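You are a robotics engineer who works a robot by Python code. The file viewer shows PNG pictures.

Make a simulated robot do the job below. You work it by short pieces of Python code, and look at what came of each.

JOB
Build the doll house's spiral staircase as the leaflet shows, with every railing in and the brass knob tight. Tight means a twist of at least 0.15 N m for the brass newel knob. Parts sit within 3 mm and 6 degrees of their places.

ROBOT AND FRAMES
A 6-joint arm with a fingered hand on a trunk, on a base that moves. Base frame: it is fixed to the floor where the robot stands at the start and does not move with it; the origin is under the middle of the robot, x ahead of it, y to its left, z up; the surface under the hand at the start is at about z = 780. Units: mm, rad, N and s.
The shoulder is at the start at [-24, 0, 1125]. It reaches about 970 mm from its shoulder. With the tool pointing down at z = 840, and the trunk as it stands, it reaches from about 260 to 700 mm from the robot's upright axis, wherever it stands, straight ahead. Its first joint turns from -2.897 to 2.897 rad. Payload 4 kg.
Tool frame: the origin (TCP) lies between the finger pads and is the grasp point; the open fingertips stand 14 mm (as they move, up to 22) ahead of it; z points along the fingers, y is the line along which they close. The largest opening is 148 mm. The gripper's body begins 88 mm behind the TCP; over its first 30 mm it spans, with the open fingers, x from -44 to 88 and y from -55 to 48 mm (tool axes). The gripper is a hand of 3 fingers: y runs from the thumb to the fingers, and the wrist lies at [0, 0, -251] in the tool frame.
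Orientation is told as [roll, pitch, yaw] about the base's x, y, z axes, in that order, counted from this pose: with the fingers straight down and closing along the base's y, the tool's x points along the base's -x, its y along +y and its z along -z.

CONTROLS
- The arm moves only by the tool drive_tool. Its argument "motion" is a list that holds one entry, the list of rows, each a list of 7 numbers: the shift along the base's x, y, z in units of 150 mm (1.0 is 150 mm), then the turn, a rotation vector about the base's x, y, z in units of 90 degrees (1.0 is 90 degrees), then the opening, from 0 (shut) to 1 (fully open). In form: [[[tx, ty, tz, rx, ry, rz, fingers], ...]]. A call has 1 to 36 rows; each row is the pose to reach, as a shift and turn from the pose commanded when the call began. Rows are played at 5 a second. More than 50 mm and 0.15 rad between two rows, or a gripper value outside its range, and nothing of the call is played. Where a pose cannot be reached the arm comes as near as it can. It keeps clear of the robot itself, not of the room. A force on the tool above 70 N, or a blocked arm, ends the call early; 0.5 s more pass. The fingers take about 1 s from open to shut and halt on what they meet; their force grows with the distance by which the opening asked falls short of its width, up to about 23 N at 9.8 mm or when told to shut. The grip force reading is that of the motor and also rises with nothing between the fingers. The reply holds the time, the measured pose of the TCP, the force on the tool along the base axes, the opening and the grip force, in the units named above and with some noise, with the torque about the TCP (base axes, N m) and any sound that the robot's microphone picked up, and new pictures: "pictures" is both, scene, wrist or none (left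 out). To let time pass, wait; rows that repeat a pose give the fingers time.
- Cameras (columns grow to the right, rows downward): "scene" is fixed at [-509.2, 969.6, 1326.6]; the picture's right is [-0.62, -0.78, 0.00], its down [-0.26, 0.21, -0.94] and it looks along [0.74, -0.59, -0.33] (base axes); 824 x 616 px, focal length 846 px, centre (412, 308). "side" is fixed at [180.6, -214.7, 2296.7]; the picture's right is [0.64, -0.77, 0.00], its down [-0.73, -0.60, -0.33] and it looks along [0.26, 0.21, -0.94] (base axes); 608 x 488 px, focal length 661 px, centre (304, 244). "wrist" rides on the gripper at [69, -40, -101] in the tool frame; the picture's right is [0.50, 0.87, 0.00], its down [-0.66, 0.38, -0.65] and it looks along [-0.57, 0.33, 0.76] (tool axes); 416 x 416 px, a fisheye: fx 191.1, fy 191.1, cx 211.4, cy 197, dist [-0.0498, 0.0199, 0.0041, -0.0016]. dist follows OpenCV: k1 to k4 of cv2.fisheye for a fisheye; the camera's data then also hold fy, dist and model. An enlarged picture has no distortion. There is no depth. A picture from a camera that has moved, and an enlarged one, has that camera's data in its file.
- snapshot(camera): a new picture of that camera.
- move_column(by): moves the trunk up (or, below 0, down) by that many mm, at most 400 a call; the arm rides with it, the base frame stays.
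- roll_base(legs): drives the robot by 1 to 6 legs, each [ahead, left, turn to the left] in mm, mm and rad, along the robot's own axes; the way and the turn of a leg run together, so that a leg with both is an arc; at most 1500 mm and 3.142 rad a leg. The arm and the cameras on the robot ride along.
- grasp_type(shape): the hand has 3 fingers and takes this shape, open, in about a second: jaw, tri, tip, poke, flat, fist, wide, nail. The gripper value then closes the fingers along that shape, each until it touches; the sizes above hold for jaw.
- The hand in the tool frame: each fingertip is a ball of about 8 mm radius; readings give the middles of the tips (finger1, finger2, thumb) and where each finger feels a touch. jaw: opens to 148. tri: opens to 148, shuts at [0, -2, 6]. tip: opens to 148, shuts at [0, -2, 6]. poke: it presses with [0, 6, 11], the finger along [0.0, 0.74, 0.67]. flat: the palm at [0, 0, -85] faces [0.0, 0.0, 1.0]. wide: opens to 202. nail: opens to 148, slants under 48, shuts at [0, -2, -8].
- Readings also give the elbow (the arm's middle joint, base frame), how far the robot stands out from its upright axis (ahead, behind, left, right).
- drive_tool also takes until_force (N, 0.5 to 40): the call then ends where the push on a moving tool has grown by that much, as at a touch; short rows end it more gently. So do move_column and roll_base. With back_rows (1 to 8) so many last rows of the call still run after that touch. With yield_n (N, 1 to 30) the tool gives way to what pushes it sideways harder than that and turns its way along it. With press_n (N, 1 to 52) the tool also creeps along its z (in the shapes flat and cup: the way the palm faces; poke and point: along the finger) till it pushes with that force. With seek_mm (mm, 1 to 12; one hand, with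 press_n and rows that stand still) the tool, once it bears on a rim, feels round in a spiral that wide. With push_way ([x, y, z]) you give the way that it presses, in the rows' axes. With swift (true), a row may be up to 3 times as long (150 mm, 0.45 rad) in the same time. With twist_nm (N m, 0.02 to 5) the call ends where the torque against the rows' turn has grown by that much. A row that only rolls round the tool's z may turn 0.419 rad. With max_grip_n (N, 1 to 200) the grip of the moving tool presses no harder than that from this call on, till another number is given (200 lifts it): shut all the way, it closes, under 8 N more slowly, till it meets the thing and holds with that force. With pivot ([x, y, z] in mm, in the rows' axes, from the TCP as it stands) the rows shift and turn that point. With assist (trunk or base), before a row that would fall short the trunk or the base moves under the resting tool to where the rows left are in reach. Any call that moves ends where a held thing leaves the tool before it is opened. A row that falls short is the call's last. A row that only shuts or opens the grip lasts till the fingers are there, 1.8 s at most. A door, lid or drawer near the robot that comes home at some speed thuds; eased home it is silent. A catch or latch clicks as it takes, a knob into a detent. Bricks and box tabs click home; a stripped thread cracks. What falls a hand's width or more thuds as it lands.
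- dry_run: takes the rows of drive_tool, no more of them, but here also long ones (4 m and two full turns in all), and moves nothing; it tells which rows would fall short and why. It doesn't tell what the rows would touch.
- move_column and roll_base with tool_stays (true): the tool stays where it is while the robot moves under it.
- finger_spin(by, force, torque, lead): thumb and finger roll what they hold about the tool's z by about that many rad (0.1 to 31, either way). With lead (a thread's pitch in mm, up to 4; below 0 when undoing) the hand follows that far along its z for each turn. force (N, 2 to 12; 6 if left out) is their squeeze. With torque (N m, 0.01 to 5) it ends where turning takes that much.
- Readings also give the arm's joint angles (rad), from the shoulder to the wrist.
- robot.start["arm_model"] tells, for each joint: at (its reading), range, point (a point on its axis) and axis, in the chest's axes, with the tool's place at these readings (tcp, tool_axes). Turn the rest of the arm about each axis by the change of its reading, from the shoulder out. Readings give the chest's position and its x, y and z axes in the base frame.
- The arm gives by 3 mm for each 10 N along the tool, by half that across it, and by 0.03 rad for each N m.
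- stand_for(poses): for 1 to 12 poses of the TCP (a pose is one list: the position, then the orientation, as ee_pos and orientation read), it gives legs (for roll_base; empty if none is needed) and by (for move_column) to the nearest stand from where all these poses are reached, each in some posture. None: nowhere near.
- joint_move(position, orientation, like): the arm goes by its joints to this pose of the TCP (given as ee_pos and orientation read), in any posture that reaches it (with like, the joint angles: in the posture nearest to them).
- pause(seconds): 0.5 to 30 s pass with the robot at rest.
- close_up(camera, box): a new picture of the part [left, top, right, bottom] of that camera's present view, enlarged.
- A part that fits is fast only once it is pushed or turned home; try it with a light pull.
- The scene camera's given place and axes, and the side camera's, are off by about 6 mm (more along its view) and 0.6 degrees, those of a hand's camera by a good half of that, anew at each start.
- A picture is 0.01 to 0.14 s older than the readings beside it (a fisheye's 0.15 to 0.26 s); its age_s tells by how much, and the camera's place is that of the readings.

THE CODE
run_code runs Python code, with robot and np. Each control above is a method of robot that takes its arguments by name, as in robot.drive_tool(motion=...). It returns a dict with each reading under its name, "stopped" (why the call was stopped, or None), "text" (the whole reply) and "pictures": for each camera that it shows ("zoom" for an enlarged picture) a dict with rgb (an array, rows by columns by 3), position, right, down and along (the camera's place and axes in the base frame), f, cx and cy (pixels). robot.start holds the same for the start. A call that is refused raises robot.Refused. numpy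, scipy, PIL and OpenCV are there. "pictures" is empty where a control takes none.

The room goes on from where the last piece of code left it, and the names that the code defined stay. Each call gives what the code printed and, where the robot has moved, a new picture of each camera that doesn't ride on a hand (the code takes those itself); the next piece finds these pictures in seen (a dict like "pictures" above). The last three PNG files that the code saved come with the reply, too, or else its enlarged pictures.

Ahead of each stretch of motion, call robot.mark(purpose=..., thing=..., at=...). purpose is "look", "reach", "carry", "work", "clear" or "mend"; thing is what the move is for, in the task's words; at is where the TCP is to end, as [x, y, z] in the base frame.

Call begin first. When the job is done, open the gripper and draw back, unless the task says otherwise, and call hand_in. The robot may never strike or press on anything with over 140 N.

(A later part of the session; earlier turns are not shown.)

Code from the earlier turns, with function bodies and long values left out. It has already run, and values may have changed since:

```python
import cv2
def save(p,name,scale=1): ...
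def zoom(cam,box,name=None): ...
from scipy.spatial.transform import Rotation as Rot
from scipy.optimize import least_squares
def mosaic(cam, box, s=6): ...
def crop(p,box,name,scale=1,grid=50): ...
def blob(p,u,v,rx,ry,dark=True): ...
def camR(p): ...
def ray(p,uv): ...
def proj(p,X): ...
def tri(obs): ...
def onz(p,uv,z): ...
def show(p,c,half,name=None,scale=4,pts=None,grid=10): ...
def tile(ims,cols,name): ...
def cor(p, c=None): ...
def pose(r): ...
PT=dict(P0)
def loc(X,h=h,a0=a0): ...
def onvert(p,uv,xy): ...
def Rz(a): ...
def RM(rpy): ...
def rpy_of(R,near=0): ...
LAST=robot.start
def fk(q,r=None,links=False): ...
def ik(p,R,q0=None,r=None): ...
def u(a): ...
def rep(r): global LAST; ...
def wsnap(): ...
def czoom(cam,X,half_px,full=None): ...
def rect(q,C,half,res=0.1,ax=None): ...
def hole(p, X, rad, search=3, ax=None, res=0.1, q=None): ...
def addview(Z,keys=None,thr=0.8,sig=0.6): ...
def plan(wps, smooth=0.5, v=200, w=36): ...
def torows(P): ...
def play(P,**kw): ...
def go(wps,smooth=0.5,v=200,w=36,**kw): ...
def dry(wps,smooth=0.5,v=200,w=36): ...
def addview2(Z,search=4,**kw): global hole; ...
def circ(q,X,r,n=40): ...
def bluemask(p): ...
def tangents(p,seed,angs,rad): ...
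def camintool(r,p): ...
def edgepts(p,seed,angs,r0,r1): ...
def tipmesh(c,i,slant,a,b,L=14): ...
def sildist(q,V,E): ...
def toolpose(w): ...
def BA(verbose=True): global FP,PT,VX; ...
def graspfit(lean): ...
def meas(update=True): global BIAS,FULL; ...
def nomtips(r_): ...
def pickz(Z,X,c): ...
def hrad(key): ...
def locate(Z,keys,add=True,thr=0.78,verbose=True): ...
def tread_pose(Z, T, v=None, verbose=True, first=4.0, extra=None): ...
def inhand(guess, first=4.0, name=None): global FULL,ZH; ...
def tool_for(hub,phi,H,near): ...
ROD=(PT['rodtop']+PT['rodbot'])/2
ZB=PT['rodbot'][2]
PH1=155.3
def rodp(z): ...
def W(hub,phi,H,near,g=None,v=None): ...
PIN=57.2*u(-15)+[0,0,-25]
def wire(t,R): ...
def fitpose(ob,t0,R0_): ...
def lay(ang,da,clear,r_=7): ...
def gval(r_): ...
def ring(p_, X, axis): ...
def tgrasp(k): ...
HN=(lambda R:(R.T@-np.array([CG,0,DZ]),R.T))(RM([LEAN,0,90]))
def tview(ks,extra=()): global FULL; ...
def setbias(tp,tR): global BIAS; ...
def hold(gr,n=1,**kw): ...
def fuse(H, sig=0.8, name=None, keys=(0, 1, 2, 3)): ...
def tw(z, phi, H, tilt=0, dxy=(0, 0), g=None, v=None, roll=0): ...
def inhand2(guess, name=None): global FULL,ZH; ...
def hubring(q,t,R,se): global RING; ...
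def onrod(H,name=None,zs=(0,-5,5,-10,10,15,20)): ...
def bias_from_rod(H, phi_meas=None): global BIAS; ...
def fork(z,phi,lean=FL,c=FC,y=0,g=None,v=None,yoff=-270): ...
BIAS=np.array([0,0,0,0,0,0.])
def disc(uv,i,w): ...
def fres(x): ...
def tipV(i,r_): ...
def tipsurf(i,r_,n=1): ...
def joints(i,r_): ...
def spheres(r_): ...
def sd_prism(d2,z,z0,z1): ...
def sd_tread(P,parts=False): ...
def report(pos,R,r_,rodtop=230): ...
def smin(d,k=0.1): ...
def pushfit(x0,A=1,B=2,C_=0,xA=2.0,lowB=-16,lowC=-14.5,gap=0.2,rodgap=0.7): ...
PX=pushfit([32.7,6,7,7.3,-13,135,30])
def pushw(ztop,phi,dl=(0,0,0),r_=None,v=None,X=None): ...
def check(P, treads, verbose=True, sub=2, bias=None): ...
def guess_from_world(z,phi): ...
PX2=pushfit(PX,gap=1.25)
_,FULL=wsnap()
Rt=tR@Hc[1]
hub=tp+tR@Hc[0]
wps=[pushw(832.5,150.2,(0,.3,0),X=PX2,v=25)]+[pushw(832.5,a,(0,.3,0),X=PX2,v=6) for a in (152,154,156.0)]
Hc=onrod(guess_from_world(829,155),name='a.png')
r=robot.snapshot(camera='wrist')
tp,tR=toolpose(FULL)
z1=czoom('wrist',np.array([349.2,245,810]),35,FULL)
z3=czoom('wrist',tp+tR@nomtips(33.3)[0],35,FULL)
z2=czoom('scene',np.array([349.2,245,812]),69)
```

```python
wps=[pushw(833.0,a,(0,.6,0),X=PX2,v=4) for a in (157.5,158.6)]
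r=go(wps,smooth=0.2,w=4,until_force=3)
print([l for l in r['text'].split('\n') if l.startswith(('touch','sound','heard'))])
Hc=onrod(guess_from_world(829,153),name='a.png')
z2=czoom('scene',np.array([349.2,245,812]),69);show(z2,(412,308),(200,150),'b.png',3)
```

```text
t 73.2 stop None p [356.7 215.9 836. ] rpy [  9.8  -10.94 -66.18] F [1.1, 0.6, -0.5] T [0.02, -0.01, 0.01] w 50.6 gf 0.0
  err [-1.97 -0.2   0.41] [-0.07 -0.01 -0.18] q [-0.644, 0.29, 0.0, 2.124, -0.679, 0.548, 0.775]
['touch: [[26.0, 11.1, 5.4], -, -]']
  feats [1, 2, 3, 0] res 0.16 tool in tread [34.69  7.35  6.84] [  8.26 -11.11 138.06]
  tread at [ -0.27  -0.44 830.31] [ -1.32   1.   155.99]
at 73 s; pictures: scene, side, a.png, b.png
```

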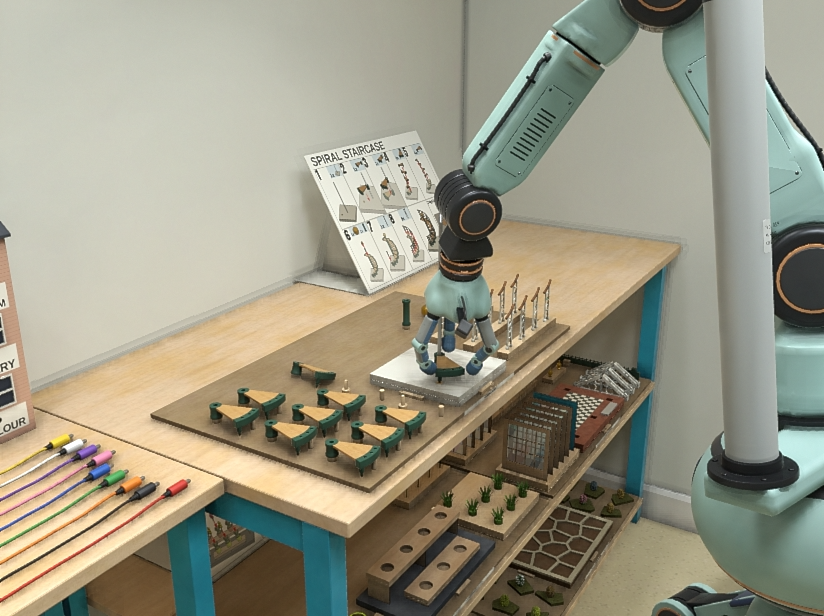

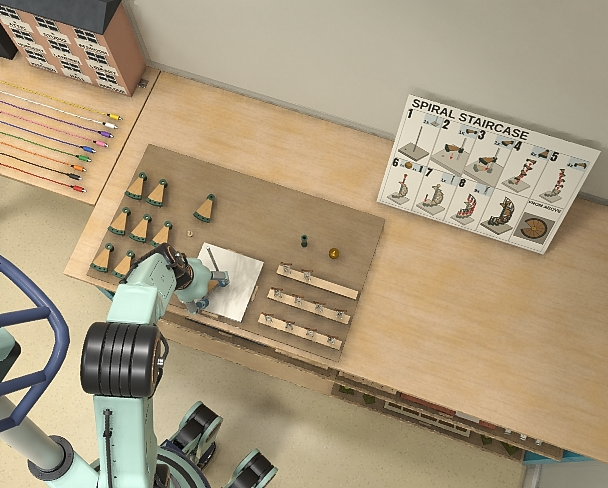

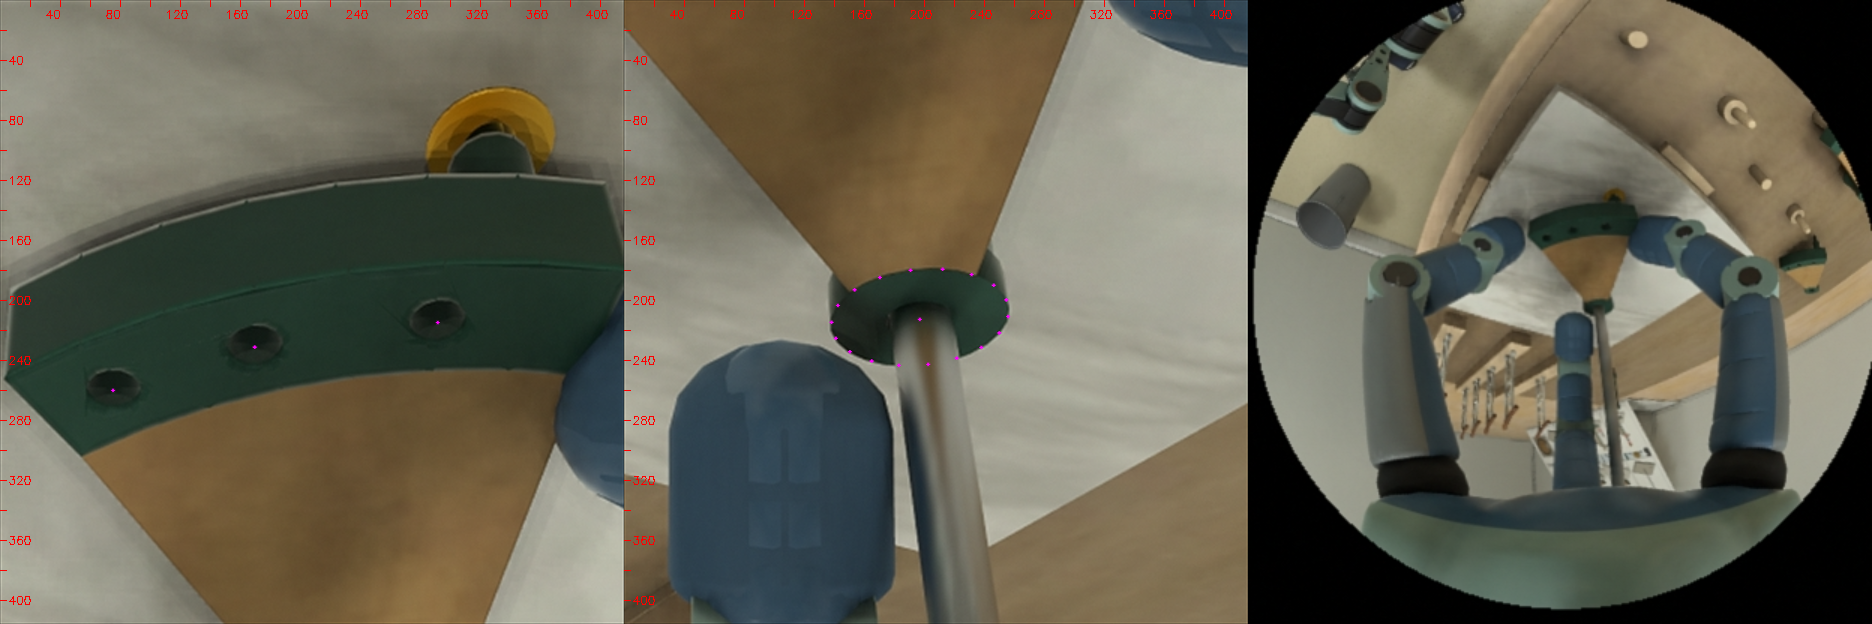

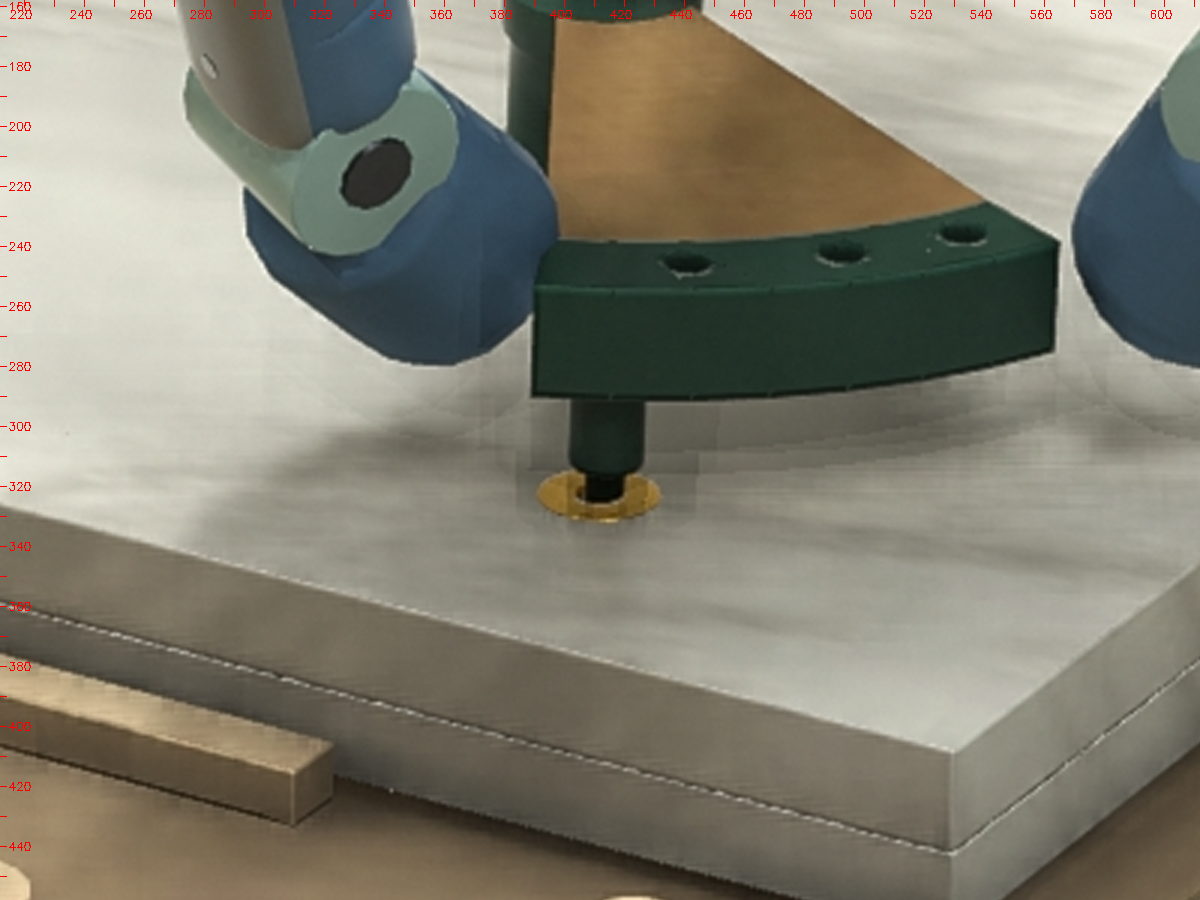

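```python
wps=[pushw(832.0,156.0,(.4,.6,0),X=PX2,v=6),pushw(824.0,155.7,(.4,.5,0),X=PX2,v=8)]
robot.mark(purpose='work',thing='first tread: press its hub home',at=(wps[-1][0]).tolist())
r=go(wps,smooth=0.2,w=6,until_force=2.5)
print([l for l in r['text'].split('\n') if l.startswith(('touch','sound','heard'))])
Hc=onrod(guess_from_world(826,155.3),name='a.png')
z2=czoom('scene',np.array([360.2,235,816]),69);show(z2,(412,308),(240,180),'b.png',3)
```

```text
t 75.8 stop stopped in row 9: the force on the tool changed by as much as was asked; the commanded pose now lies on the row's line, as far along as the tool got p [357.8 218.  828.4] rpy [  9.85 -10.89 -68.53] F [0.0, -1.2, 0.6] T [-0.01, 0.04, 0.0] w 51.2 gf 0.0
t: 75.8
ee_pos: [357.8, 218.0, 828.4]
orientation: [0.172, -0.19, -1.196]
force: [0.0, -1.2, 0.6]
torque: [-0.01, 0.04, 0.0]
grip_width: 51.2
gripper_force: 0.0
shape: jaw
fingertips: [[27.9, 17.5, 5.8], [-28.9, 17.2, 6.6], [-0.9, -32.4, 5.8]]
touch: [-, -, [5.4, -35.7, 15.1]]
joint angles: [-0.648, 0.314, 0.0, 2.114, -0.695, 0.546, 0.838]
elbow: [144.5, 92.2, 1340.1]
joints allow a turn about the
['touch: [-, -, [5.4, -35.7, 15.1]]']
  feats [1, 2, 3, 0] res 0.36 tool in tread [35.47  6.54  1.19] [  9.45 -10.68 136.18]
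  tread at [ -0.44  -0.12 826.48] [ -0.22   0.48 155.39]
at 76 s; pictures: scene, side, a.png, b.png
```

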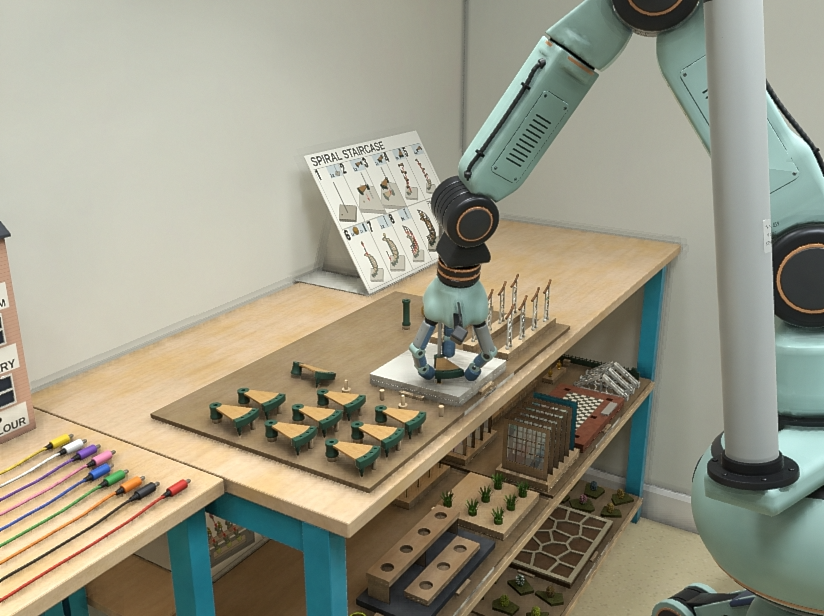

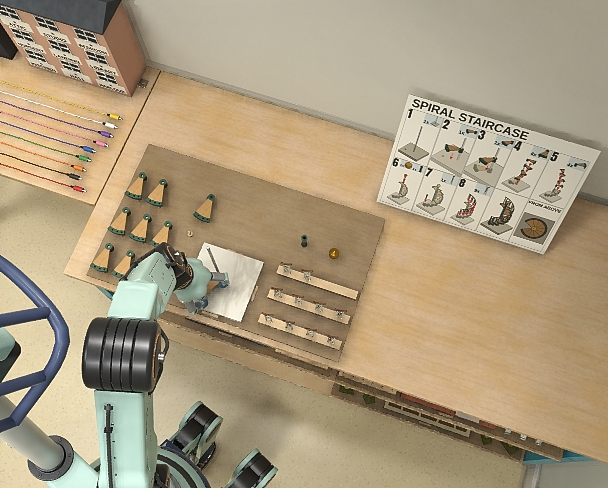

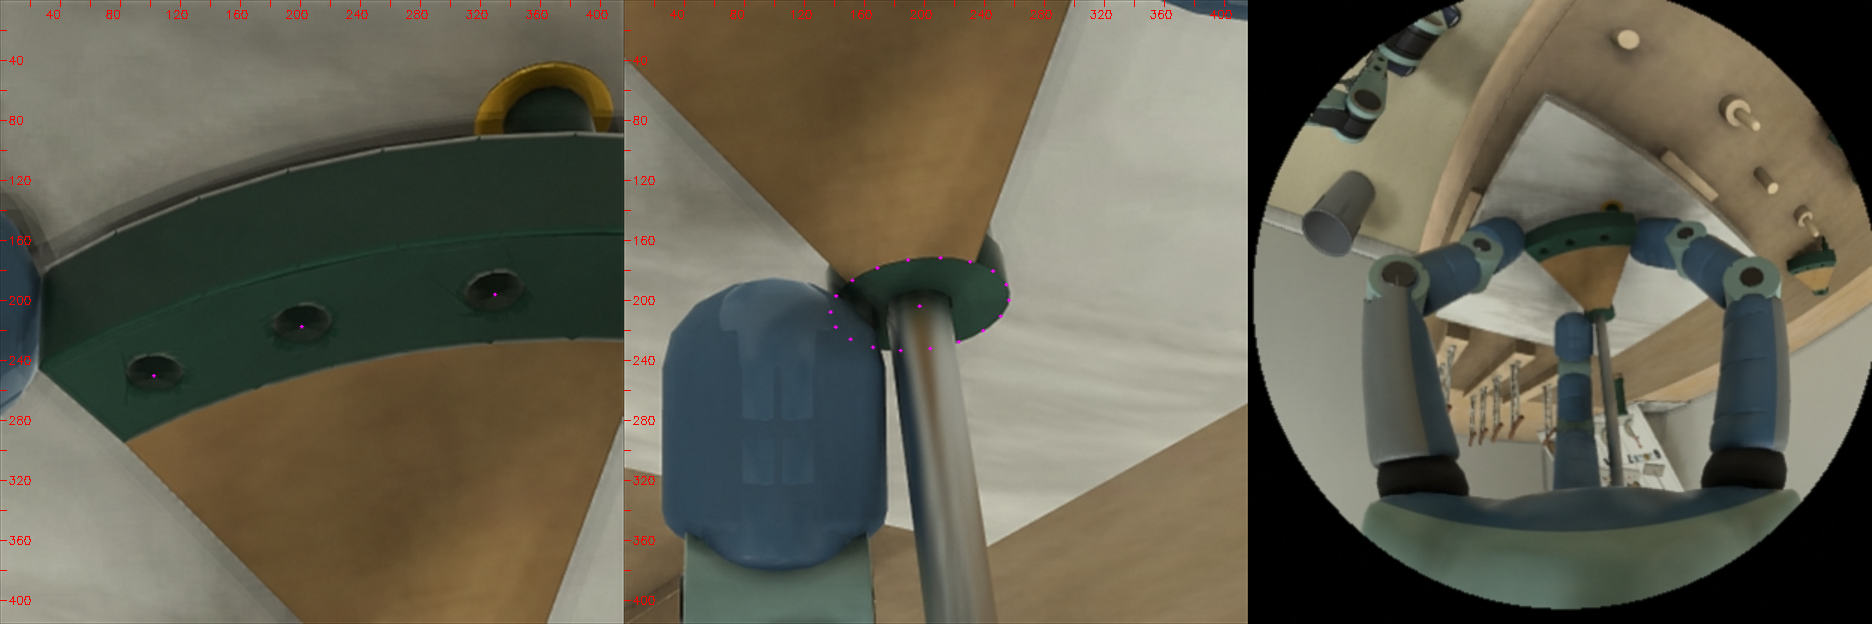

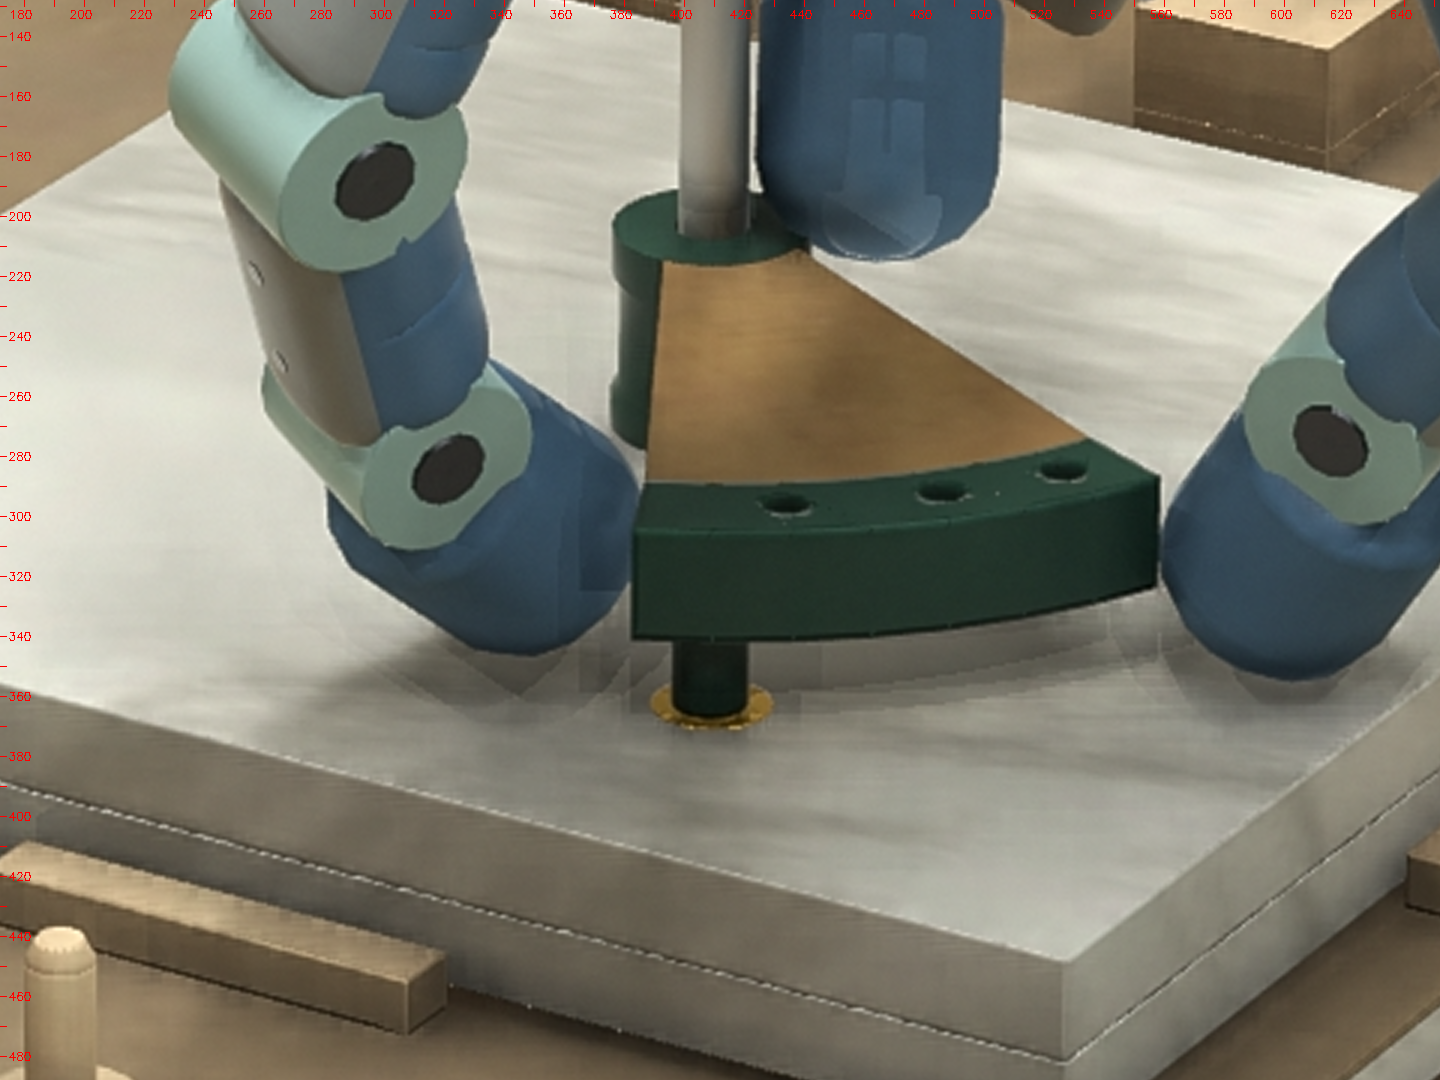

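```python
tp,tR=bias_from_rod(Hc)
def gaps(x,tz=0,yaw=0,pitch=0):
    R=RM(x[3:6]);Rt=Rz(yaw)@Rot.from_euler('y',pitch,degrees=True).as_matrix()
    return [sd_tread((tipsurf(i,x[6])@R.T+x[:3]-[0,0,tz])@Rt).min() for i in range(3)]
def vee(x):
    out=[]
    for tz in (3,1.5,0,-2,-4,-6,-8,-10,-13,-16):
        ys=np.arange(-8,8.1,.5);G=np.array([gaps(x,tz,y) for y in ys]);m=np.minimum(G[:,0],G[:,2]);j=np.argmax(m)
        out.append((tz,ys[j],round(float(G[j,0]+G[j,2]),1)))
    print('  V (dz,yaw,total gap)',[(a,float(b),c) for a,b,c in out])
def gfit(x0,lowB,lowC,gapA=0.7,gap=0.0,rodgap=1.0,xA=2.0,A=1,B=2,C_=0):
    x0=np.array(x0,float)
    def f(dx):
        x=x0+dx
        R=RM(x[3:6]);V=[tipsurf(i,x[6])@R.T+x[:3] for i in range(3)];T=nomtips(x[6])@R.T+x[:3]
        Cs,rad=spheres(x[6]);Cs=Cs@R.T+x[:3];d=np.hypot(Cs[:,0],Cs[:,1])-rad-3
        return np.r_[smin(sd_tread(V[A]))-gapA,smin(np.hypot(V[A][:,0],V[A][:,1]))-3-rodgap,smin(sd_tread(V[B]))-gap,smin(sd_tread(V[C_]))-gap,
                0.5*(V[B][:,2].min()-lowB),0.5*(V[C_][:,2].min()-lowC),0.2*(T[A][0]-xA),0.5*min(d[48:].min()-6,0),0.5*min(d[:48].min()-2.5,0),dx*0.01]
    s_=least_squares(f,np.zeros(7),max_nfev=80);x=x0+s_.x;print(x,s_.fun[:9]);report(x[:3],RM(x[3:6]),x[6])
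    R=RM(x[3:6]);print('  tips',(nomtips(x[6])@R.T+x[:3]).round(1).tolist(),'lean',np.degrees(np.arccos(-R[2,2])).round(1),np.degrees(np.arctan2(-R[1,2],-R[0,2])).round(0))
    vee(x);return x
GS={}
for lb,lc,xa in ((-22,-16.5,2),(-25,-17,2),(-25,-19,2),(-25,-17,5),(-22,-20,2),(-28,-16.5,4)):
    print(lb,lc,xa);GS[(lb,lc,xa)]=gfit(PX,lb,lc,xA=xa)
```

```text
bias [ 0.22 -0.61 -0.53  0.09  0.01 -0.  ]
-22 -16.5 2
[ 31.23   6.23   0.8   17.6  -15.29 133.13  30.06] [-0.    0.    0.    0.    0.    0.    0.01  0.    0.  ]
  0 gap 0.03 at [ 40.1 -16.   -2.8] rod 34.13 low -16.5
  1 gap 0.74 at [-0.1  8.9  0.6] rod 1.05 low -1.1
  2 gap 0.06 at [55.8 20.7 -8.7] rod 53.78 low -22.0
  rod clearance: fingers 6.3 body 21.1
  tips [[36.4, -22.9, -7.3], [2.0, 13.7, 6.4], [48.1, 27.4, -13.6]] lean 23.1 3.0
  V (dz,yaw,total gap) [(3, -0.5, 2.1), (1.5, 0.0, 0.8), (0, 0.0, 0.1), (-2, 0.0, -0.7), (-4, 0.0, -0.9), (-6, 0.0, -0.8), (-8, 0.0, -0.5), (-10, -0.5, 0.2), (-13, -1.5, 2.1), (-16, -2.5, 5.4)]
-25 -17 2
[ 29.59   6.16  -0.48  21.97 -16.42 131.69  28.69] [-0.    0.    0.    0.    0.    0.    0.01  0.    0.  ]
  0 gap 0.03 at [ 37.6 -15.2  -2.7] rod 31.82 low -17.0
  1 gap 0.75 at [-0.8  8.9  0.6] rod 1.05 low -1.1
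  2 gap 0.06 at [55.4 20.6 -8.8] rod 53.67 low -25.0
  rod clearance: fingers 7.7 body 26.9
  tips [[33.8, -21.9, -7.8], [2.0, 13.7, 6.3], [44.7, 25.8, -16.2]] lean 27.2 7.0
  V (dz,yaw,total gap) [(3, -0.5, 2.2), (1.5, 0.0, 0.9), (0, 0.0, 0.1), (-2, 0.0, -0.8), (-4, 0.0, -1.3), (-6, 0.0, -1.6), (-8, -0.5, -1.2), (-10, -1.0, -0.5), (-13, -1.5, 1.0), (-16, -3.0, 3.7)]
-25 -19 2
[ 28.03   6.44  -1.19  22.   -19.51 130.71  27.29] [-0.    0.    0.    0.    0.    0.    0.01  0.    0.  ]
  0 gap 0.03 at [ 35.4 -14.6  -3. ] rod 31.04 low -19.0
  1 gap 0.75 at [-0.4  8.7  0.7] rod 1.05 low -1.1
  2 gap 0.06 at [53.4 20.  -8.9] rod 51.45 low -25.0
  rod clearance: fingers 6.1 body 28.3
  tips [[31.1, -20.1, -9.6], [2.1, 13.7, 6.2], [42.0, 25.5, -16.2]] lean 29.1 1.0
  V (dz,yaw,total gap) [(3, -1.0, 2.8), (1.5, -0.5, 1.4), (0, 0.0, 0.1), (-2, 0.5, -1.1), (-4, 0.5, -1.8), (-6, 0.5, -2.2), (-8, 0.5, -2.2), (-10, 0.5, -1.9), (-13, -0.5, -0.7), (-16, -1.5, 1.3)]
-25 -17 5
[ 34.3    5.93  -0.42  20.85 -15.7  133.03  30.35] [-0.  0.  0.  0.  0.  0.  0.  0.  0.]
  0 gap 0.04 at [ 43.2 -16.9  -2.7] rod 37.85 low -17.0
  1 gap 0.74 at [1.2 8.7 0.7] rod 1.05 low -1.0
  2 gap 0.02 at [57.3 21.1 -8.8] rod 58.93 low -25.0
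  rod clearance: fingers 6.9 body 29.1
  tips [[39.6, -23.7, -7.8], [5.0, 13.3, 6.4], [50.4, 27.1, -16.3]] lean 25.9 8.0
  V (dz,yaw,total gap) [(3, 0.0, 1.8), (1.5, 0.0, 1.0), (0, 0.0, 0.1), (-2, 0.0, -1.0), (-4, 0.0, -1.6), (-6, -0.5, -1.9), (-8, -0.5, -1.6), (-10, -1.0, -0.8), (-13, -1.5, 0.6), (-16, -3.0, 3.5)]
-22 -20 2
[ 28.19   6.71  -0.44  17.48 -20.69 131.53  27.23] [-0.01  0.02  0.    0.   -0.01  0.03  0.01  0.   -0.02]
  0 gap 0.04 at [ 35.7 -14.7  -2.9] rod 31.95 low -19.9
  1 gap 0.74 at [0.5 8.8 0.6] rod 1.07 low -1.0
  2 gap 0.08 at [51.7 19.5 -8.7] rod 48.86 low -22.0
  rod clearance: fingers 2.5 body 23.9
  tips [[31.3, -19.2, -10.4], [2.1, 13.9, 6.3], [43.0, 26.4, -13.5]] lean 26.8 -7.0
  V (dz,yaw,total gap) [(3, -1.0, 2.7), (1.5, -0.5, 1.3), (0, 0.0, 0.1), (-2, 0.5, -1.2), (-4, 1.0, -2.1), (-6, 1.5, -2.7), (-8, 1.5, -2.9), (-10, 1.5, -2.6), (-13, 1.0, -1.6), (-16, 0.5, 0.7)]
-28 -16.5 4
[ 31.62   5.74  -1.39  25.96 -15.75 131.3   28.97] [-0.    0.    0.    0.    0.01  0.    0.01  0.    0.  ]
  0 gap 0.03 at [ 39.9 -15.9  -2.8] rod 34.01 low -16.5
  1 gap 0.75 at [1.6 8.7 0.6] rod 1.05 low -1.1
  2 gap 0.04 at [57.8 21.3 -8.6] rod None low -28.0
  rod clearance: fingers 8.2 body 34.0
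  tips [[35.9, -22.9, -7.4], [4.0, 13.4, 6.2], [45.9, 24.9, -18.9]] lean 30.1 12.0
  V (dz,yaw,total gap) [(3, 0.0, 2.4), (1.5, 0.0, 1.0), (0, 0.0, 0.1), (-2, 0.0, -0.8), (-4, 0.0, -1.4), (-6, -0.5, -1.8), (-8, -1.0, -1.7), (-10, -1.5, -1.2), (-13, -2.5, 0.6), (-16, -4.0, 3.5)]
at 76 s; pictures: none, as the robot has not moved
```

```python
GX=GS[(-25,-17,5)].copy();GX[6]=30.1
AX=np.array([50.3,1.2,1.0,4.2,0,90,22.])
print(HN[0],rpy_of(HN[1].T,90),-HN[1].T@HN[0])
def clear_all(x,pitch=1.35):
    R=RM(x[3:6]);Rt=Rot.from_euler('y',pitch,degrees=True).as_matrix()
    V=[tipsurf(i,x[6])[::2]@R.T+x[:3] for i in range(3)]
    Cs,rad=spheres(x[6]);Cs=Cs@R.T+x[:3];d=np.hypot(Cs[:,0],Cs[:,1])-rad-3
    return np.array([sd_tread(v@Rt).min() for v in V]+[min(np.hypot(v[:,0],v[:,1]).min() for v in V)-3,d.min()])
TR=[]
for s in (0.2,0.4,0.6,0.8,1.0):
    x0=AX+(GX-AX)*s;x0[6]=34.5
    def f(d):
        x=x0.copy();x[:3]+=d[:3];x[6]+=d[3];c=clear_all(x)
        return np.r_[np.minimum(c[:4]-2.8,0),np.minimum(c[4]-4,0),d[:3]*0.06,d[3]*0.1]
    d=least_squares(f,np.zeros(4),diff_step=None,x_scale=1).x;x=x0.copy();x[:3]+=d[:3];x[6]+=d[3];TR.append(x);print(s,x,d,clear_all(x))
for k in range(10): print(k,PT[('t',k,0)])
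```

```text
[ 0.   49.78  5.15] [ 3.5  0.  90. ] [50.  -0.   2.1]
0.2 [47.1   2.15  0.72  7.53 -3.14 98.61 34.5 ] [0. 0. 0. 0.] [ 7.63  9.24 11.83 25.61  9.55]
0.4 [ 43.9    3.09   0.43  10.86  -6.28 107.21  34.5 ] [0. 0. 0. 0.] [ 7.67  8.68  7.72 19.   13.91]
0.6 [ 40.7    4.04   0.15  14.19  -9.42 115.82  34.5 ] [0. 0. 0. 0.] [ 6.87  7.6   3.2  12.72 18.83]
0.8 [ 38.83   6.88  -0.93  17.52 -12.56 124.43  35.33] [ 1.33  1.89 -0.8   0.83] [ 3.98  5.81  2.79  9.22 14.98]
1.0 [ 33.84   6.79  -0.61  20.85 -15.7  133.03  34.94] [-0.45  0.86 -0.19  0.44] [2.8  3.13 3.62 2.79 8.58]
0 [469.52 540.27 814.94]
1 [488.69 488.47 814.95]
2 [377.37 506.17 814.94]
3 [396.49 454.4  814.94]
4 [415.5  402.72 814.95]
5 [434.7  350.96 814.91]
6 [285.11 472.12 814.97]
7 [304.24 420.33 814.94]
8 [323.33 368.64 814.92]
9 [342.48 316.86 814.92]
at 76 s; pictures: none, as the robot has not moved
```

```python
TRS=[AX+(GX-AX)*s+np.r_[d,0,0,0,0] for s,d in ((0.08,(0,0,0)),(0.3,(0,0,0)),(0.6,(.5,.7,-.2)),(0.8,(1.2,1.7,-.5)),(1.0,(0,.6,0)))]
for x,r_ in zip(TRS,(27,31,33.5,34,33.6)): x[6]=r_;print(x,clear_all(x))
def lw(x,ztop,phi,v=None,dl=(0,0,0),r_=None): return pushw(ztop,phi,dl,r_,v,x)
def phik(k): return PH1+30*(k-1)
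def zk(k): return ZB+18*k
def stack(n): return [(zk(k),phik(k)) for k in range(1,n+1)]
p8,e8=tgrasp(8)
wps=[lw(PX2,zk(1)+6,155.4,40,(0.3,1.2,0),35.5),lw(PX2,zk(1)+26,155.4,100,(3,2.5,0),35.5),lw(PX2,zk(1)+40,155.4,160,(32,3,0),33),(p8+[0,-25,42],e8,gval(29)),(p8+[0,0,22],e8,gval(29),120)]
P=plan(wps,0.4);check(P,stack(1));print(len(P),robot.dry_run(motion=[torows(P)])['text'])
```

```text
[49.02  1.58  0.89  5.53 -1.26 93.44 27.  ] [-0.2   2.06  6.56 28.28  7.66]
[ 45.5    2.62   0.58   9.19  -4.71 102.91  31.  ] [ 4.24  5.92  6.38 21.62 11.94]
[ 41.2    4.74  -0.05  14.19  -9.42 115.82  33.5 ] [ 5.11  7.24  2.92 13.37 19.38]
[ 38.7    6.69  -0.63  17.52 -12.56 124.43  34.  ] [ 2.92  5.29  1.25  8.74 14.61]
[ 34.3    6.53  -0.42  20.85 -15.7  133.03  33.6 ] [1.74 2.48 2.19 2.14 8.17]
  rod [  1.5   2.    3.    5.2  16.5  39.5  66.5  91.4 107.5 114.6]
  tread [-0.   0.3  4.4 14.9 31.8 30.5 39.7 57.  70.1 76.3]
  base min 1.6
10 every row is in reach
fingertips at the last pose, as now bent (base frame): [[283.0, 384.0, 834.0], [303.0, 330.0, 834.0], [246.0, 340.0, 831.0]]
at 76 s; pictures: scene, side
```

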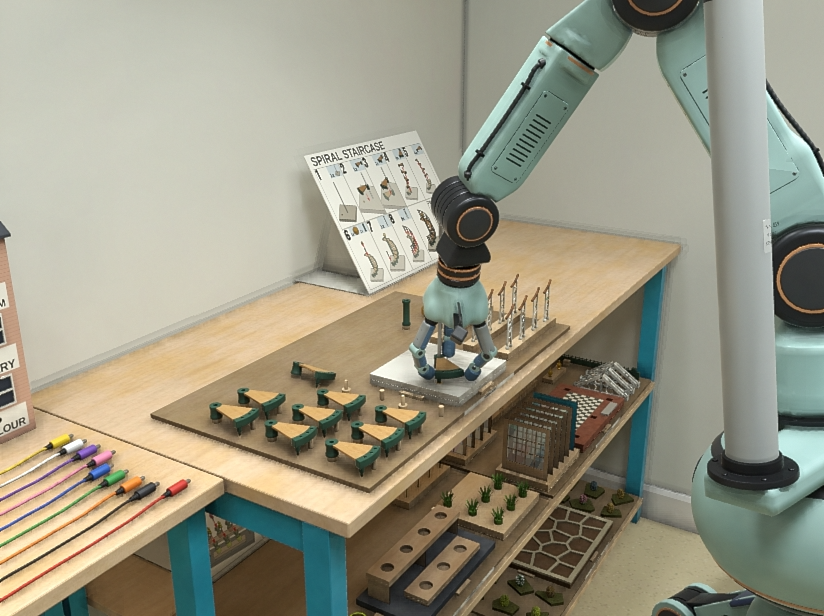

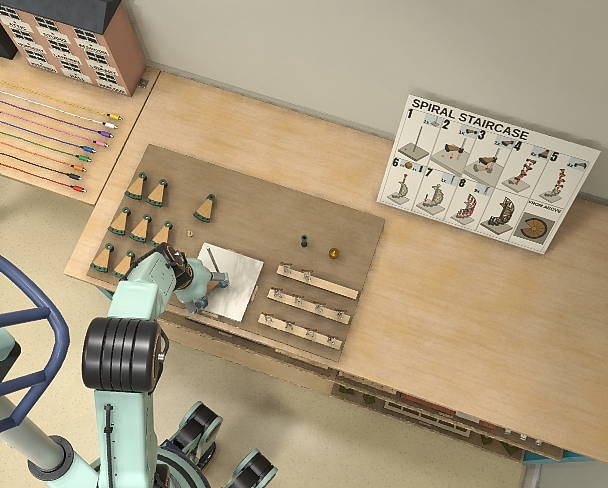

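```python
robot.mark(purpose='clear',thing='first tread',at=wps[2][0].tolist())
go(wps[:3],0.3)
robot.mark(purpose='reach',thing='second tread',at=p8.tolist())
go(wps[3:],0.4)
Z=tview([8,7,4]);tp,tR=locate(Z,[('t',k,j) for k in (8,7,4) for j in range(4)]);setbias(tp,tR)
tile([cv2.resize(FULL['rgb'],(624,624))]+[show(z,(208,208),208,None,1.5,None,20) for z in Z[:2]],3,'a.png')
```

```text
t 77.2 stop None p [327.9 229.3 869.6] rpy [  9.85 -10.94 -68.98] F [0.2, 1.0, -0.1] T [-0.05, -0.03, 0.01] w 48.5 gf 0.1
  err [ 0.12 -0.05 -0.14] [ 0.13  0.18 -0.2 ] q [-0.73, 0.204, 0.0, 2.145, -0.63, 0.646, 0.84]
t 79.1 stop None p [276.3 350.4 837.5] rpy [  3.61  -0.29 -69.73] F [0.0, -0.4, -0.2] T [0.01, 0.0, 0.0] w 40.8 gf 0.1
  err [-0.13 -0.91 -1.52] [ 0.11 -0.29 -0.01] q [-0.885, 0.384, 0.0, 1.967, -0.304, 0.642, 0.761]
  locate n 11 res 0.59 v [ 0.25 -0.13 -0.08  0.13 -0.04  0.03] tool [277.06 351.37 836.43] [  3.52  -0.27 -69.71] -cmd [ 0.63  0.06 -2.6 ] [ 0.02 -0.27  0.01]
at 79 s; pictures: scene, side, a.png
```

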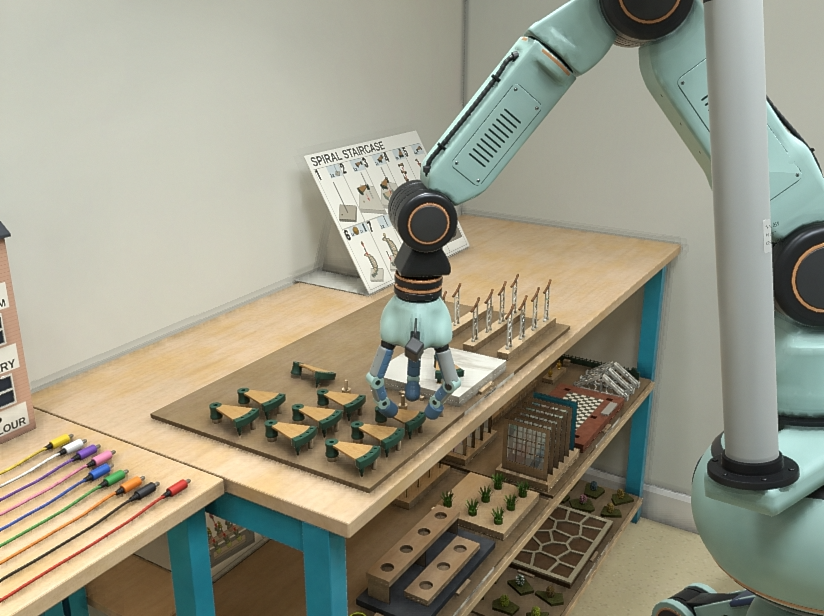

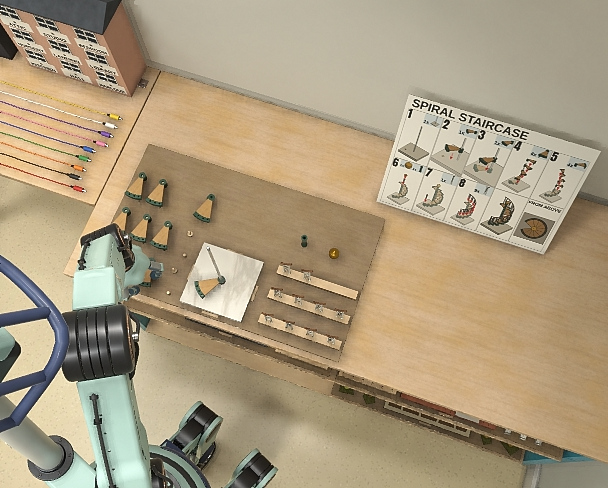

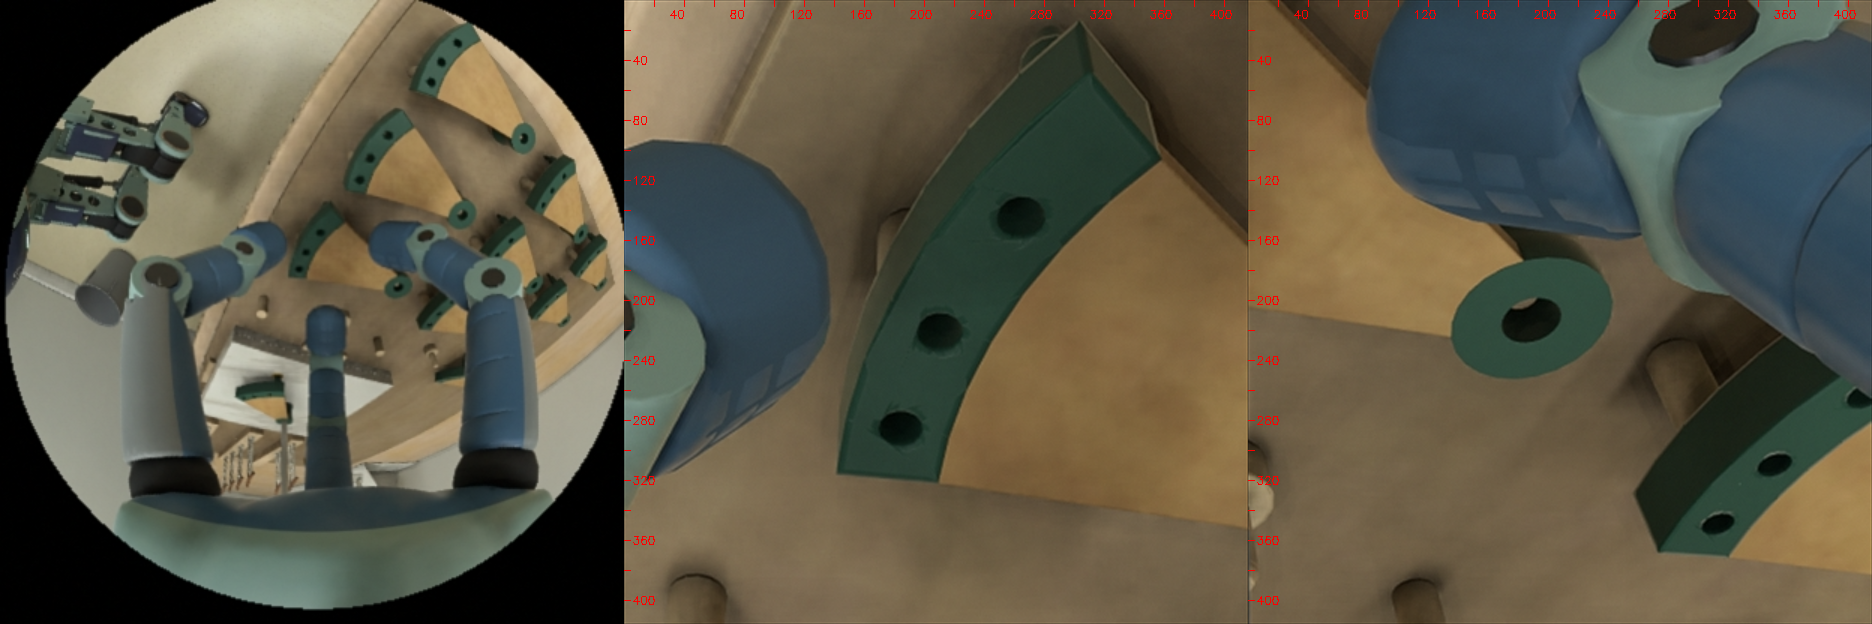

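```python
def down_to(k,dz=0.2):
    p,e=tgrasp(k)
    go([(p+[0,0,dz]-BIAS[:3],e-BIAS[3:],None)],0.3,v=45)
    return inhand(HN,name='a.png')
H0=down_to(8)
```

```text
t 80.3 stop None p [277.1 351.8 819.2] rpy [  3.72   0.23 -69.96] F [0.5, 0.0, 0.4] T [-0.05, 0.02, 0.01] w 40.8 gf 0.1
  err [ 1.29  0.55 -0.62] [ 0.25 -0.04 -0.23] q [-0.878, 0.417, 0.0, 1.979, -0.316, 0.588, 0.777]
  tread holes [(0, 0.99), (1, 0.97), (2, 0.97), (3, 0.98)] res 0.01
  tool in tread [50.04 -0.58  2.65] [ 3.71  0.65 89.55]
at 80 s; pictures: scene, side, a.png
```

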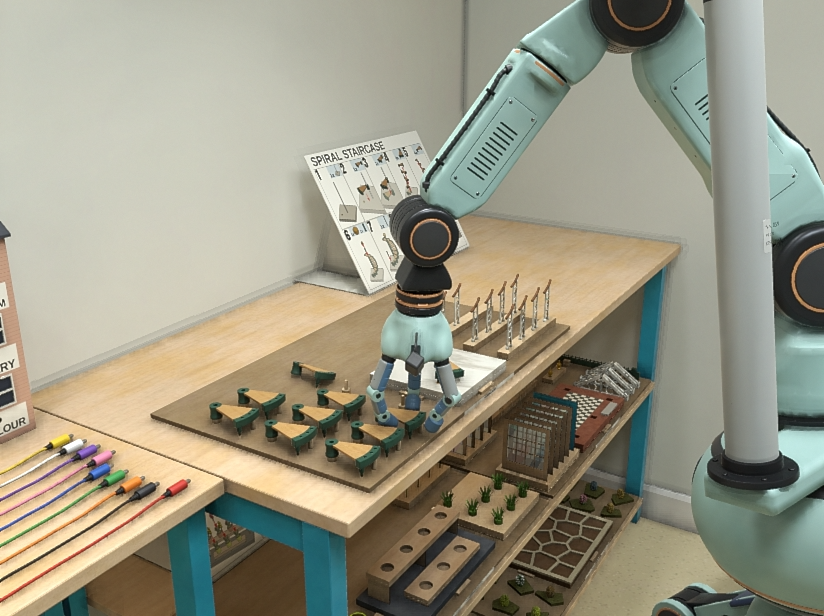

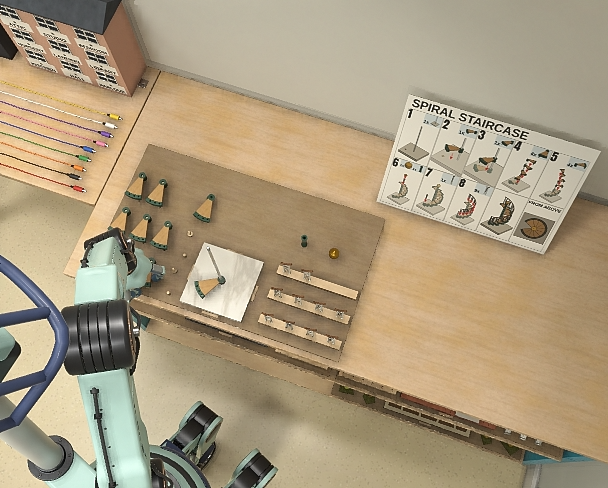

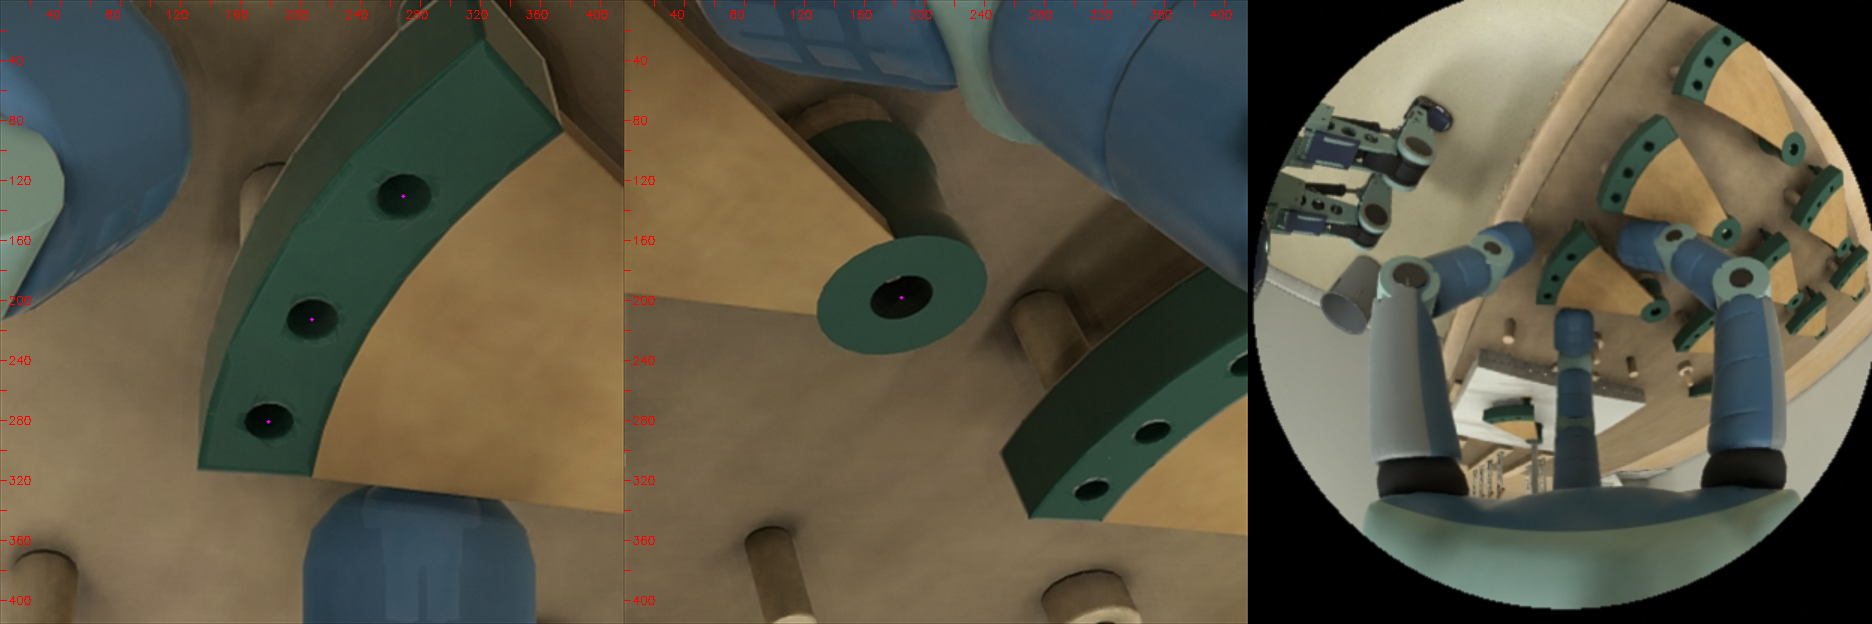

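```python
r=hold(0,max_grip_n=5);print([l for l in r['text'].split('\n') if l.startswith(('touch','finger'))])
H1=inhand(H0,name='a.png')
```

```text
t 81.6 stop None p [277.2 351.7 819.3] rpy [  3.72   0.23 -69.96] F [0.1, 0.9, -0.2] T [0.01, -0.01, -0.01] w 29.1 gf 5.3
  err [ 1.39  0.45 -0.52] [ 0.25 -0.04 -0.23] q [-0.878, 0.417, 0.0, 1.979, -0.316, 0.588, 0.777]
['fingertips: [[22.6, 11.1, 6.2], [-21.1, 10.8, 6.0], [0.1, -19.3, 4.6]]', 'touch: [[16.0, 10.0, 5.3], [-15.5, 10.0, 6.0], [-0.4, -13.0, 5.8]]']
  tread holes [(0, 0.99), (1, 0.97), (2, 0.95), (3, 0.98)] res 0.14
  tool in tread [49.77  1.02  1.96] [ 3.37  0.26 91.66]
at 82 s; pictures: scene, side, a.png
```

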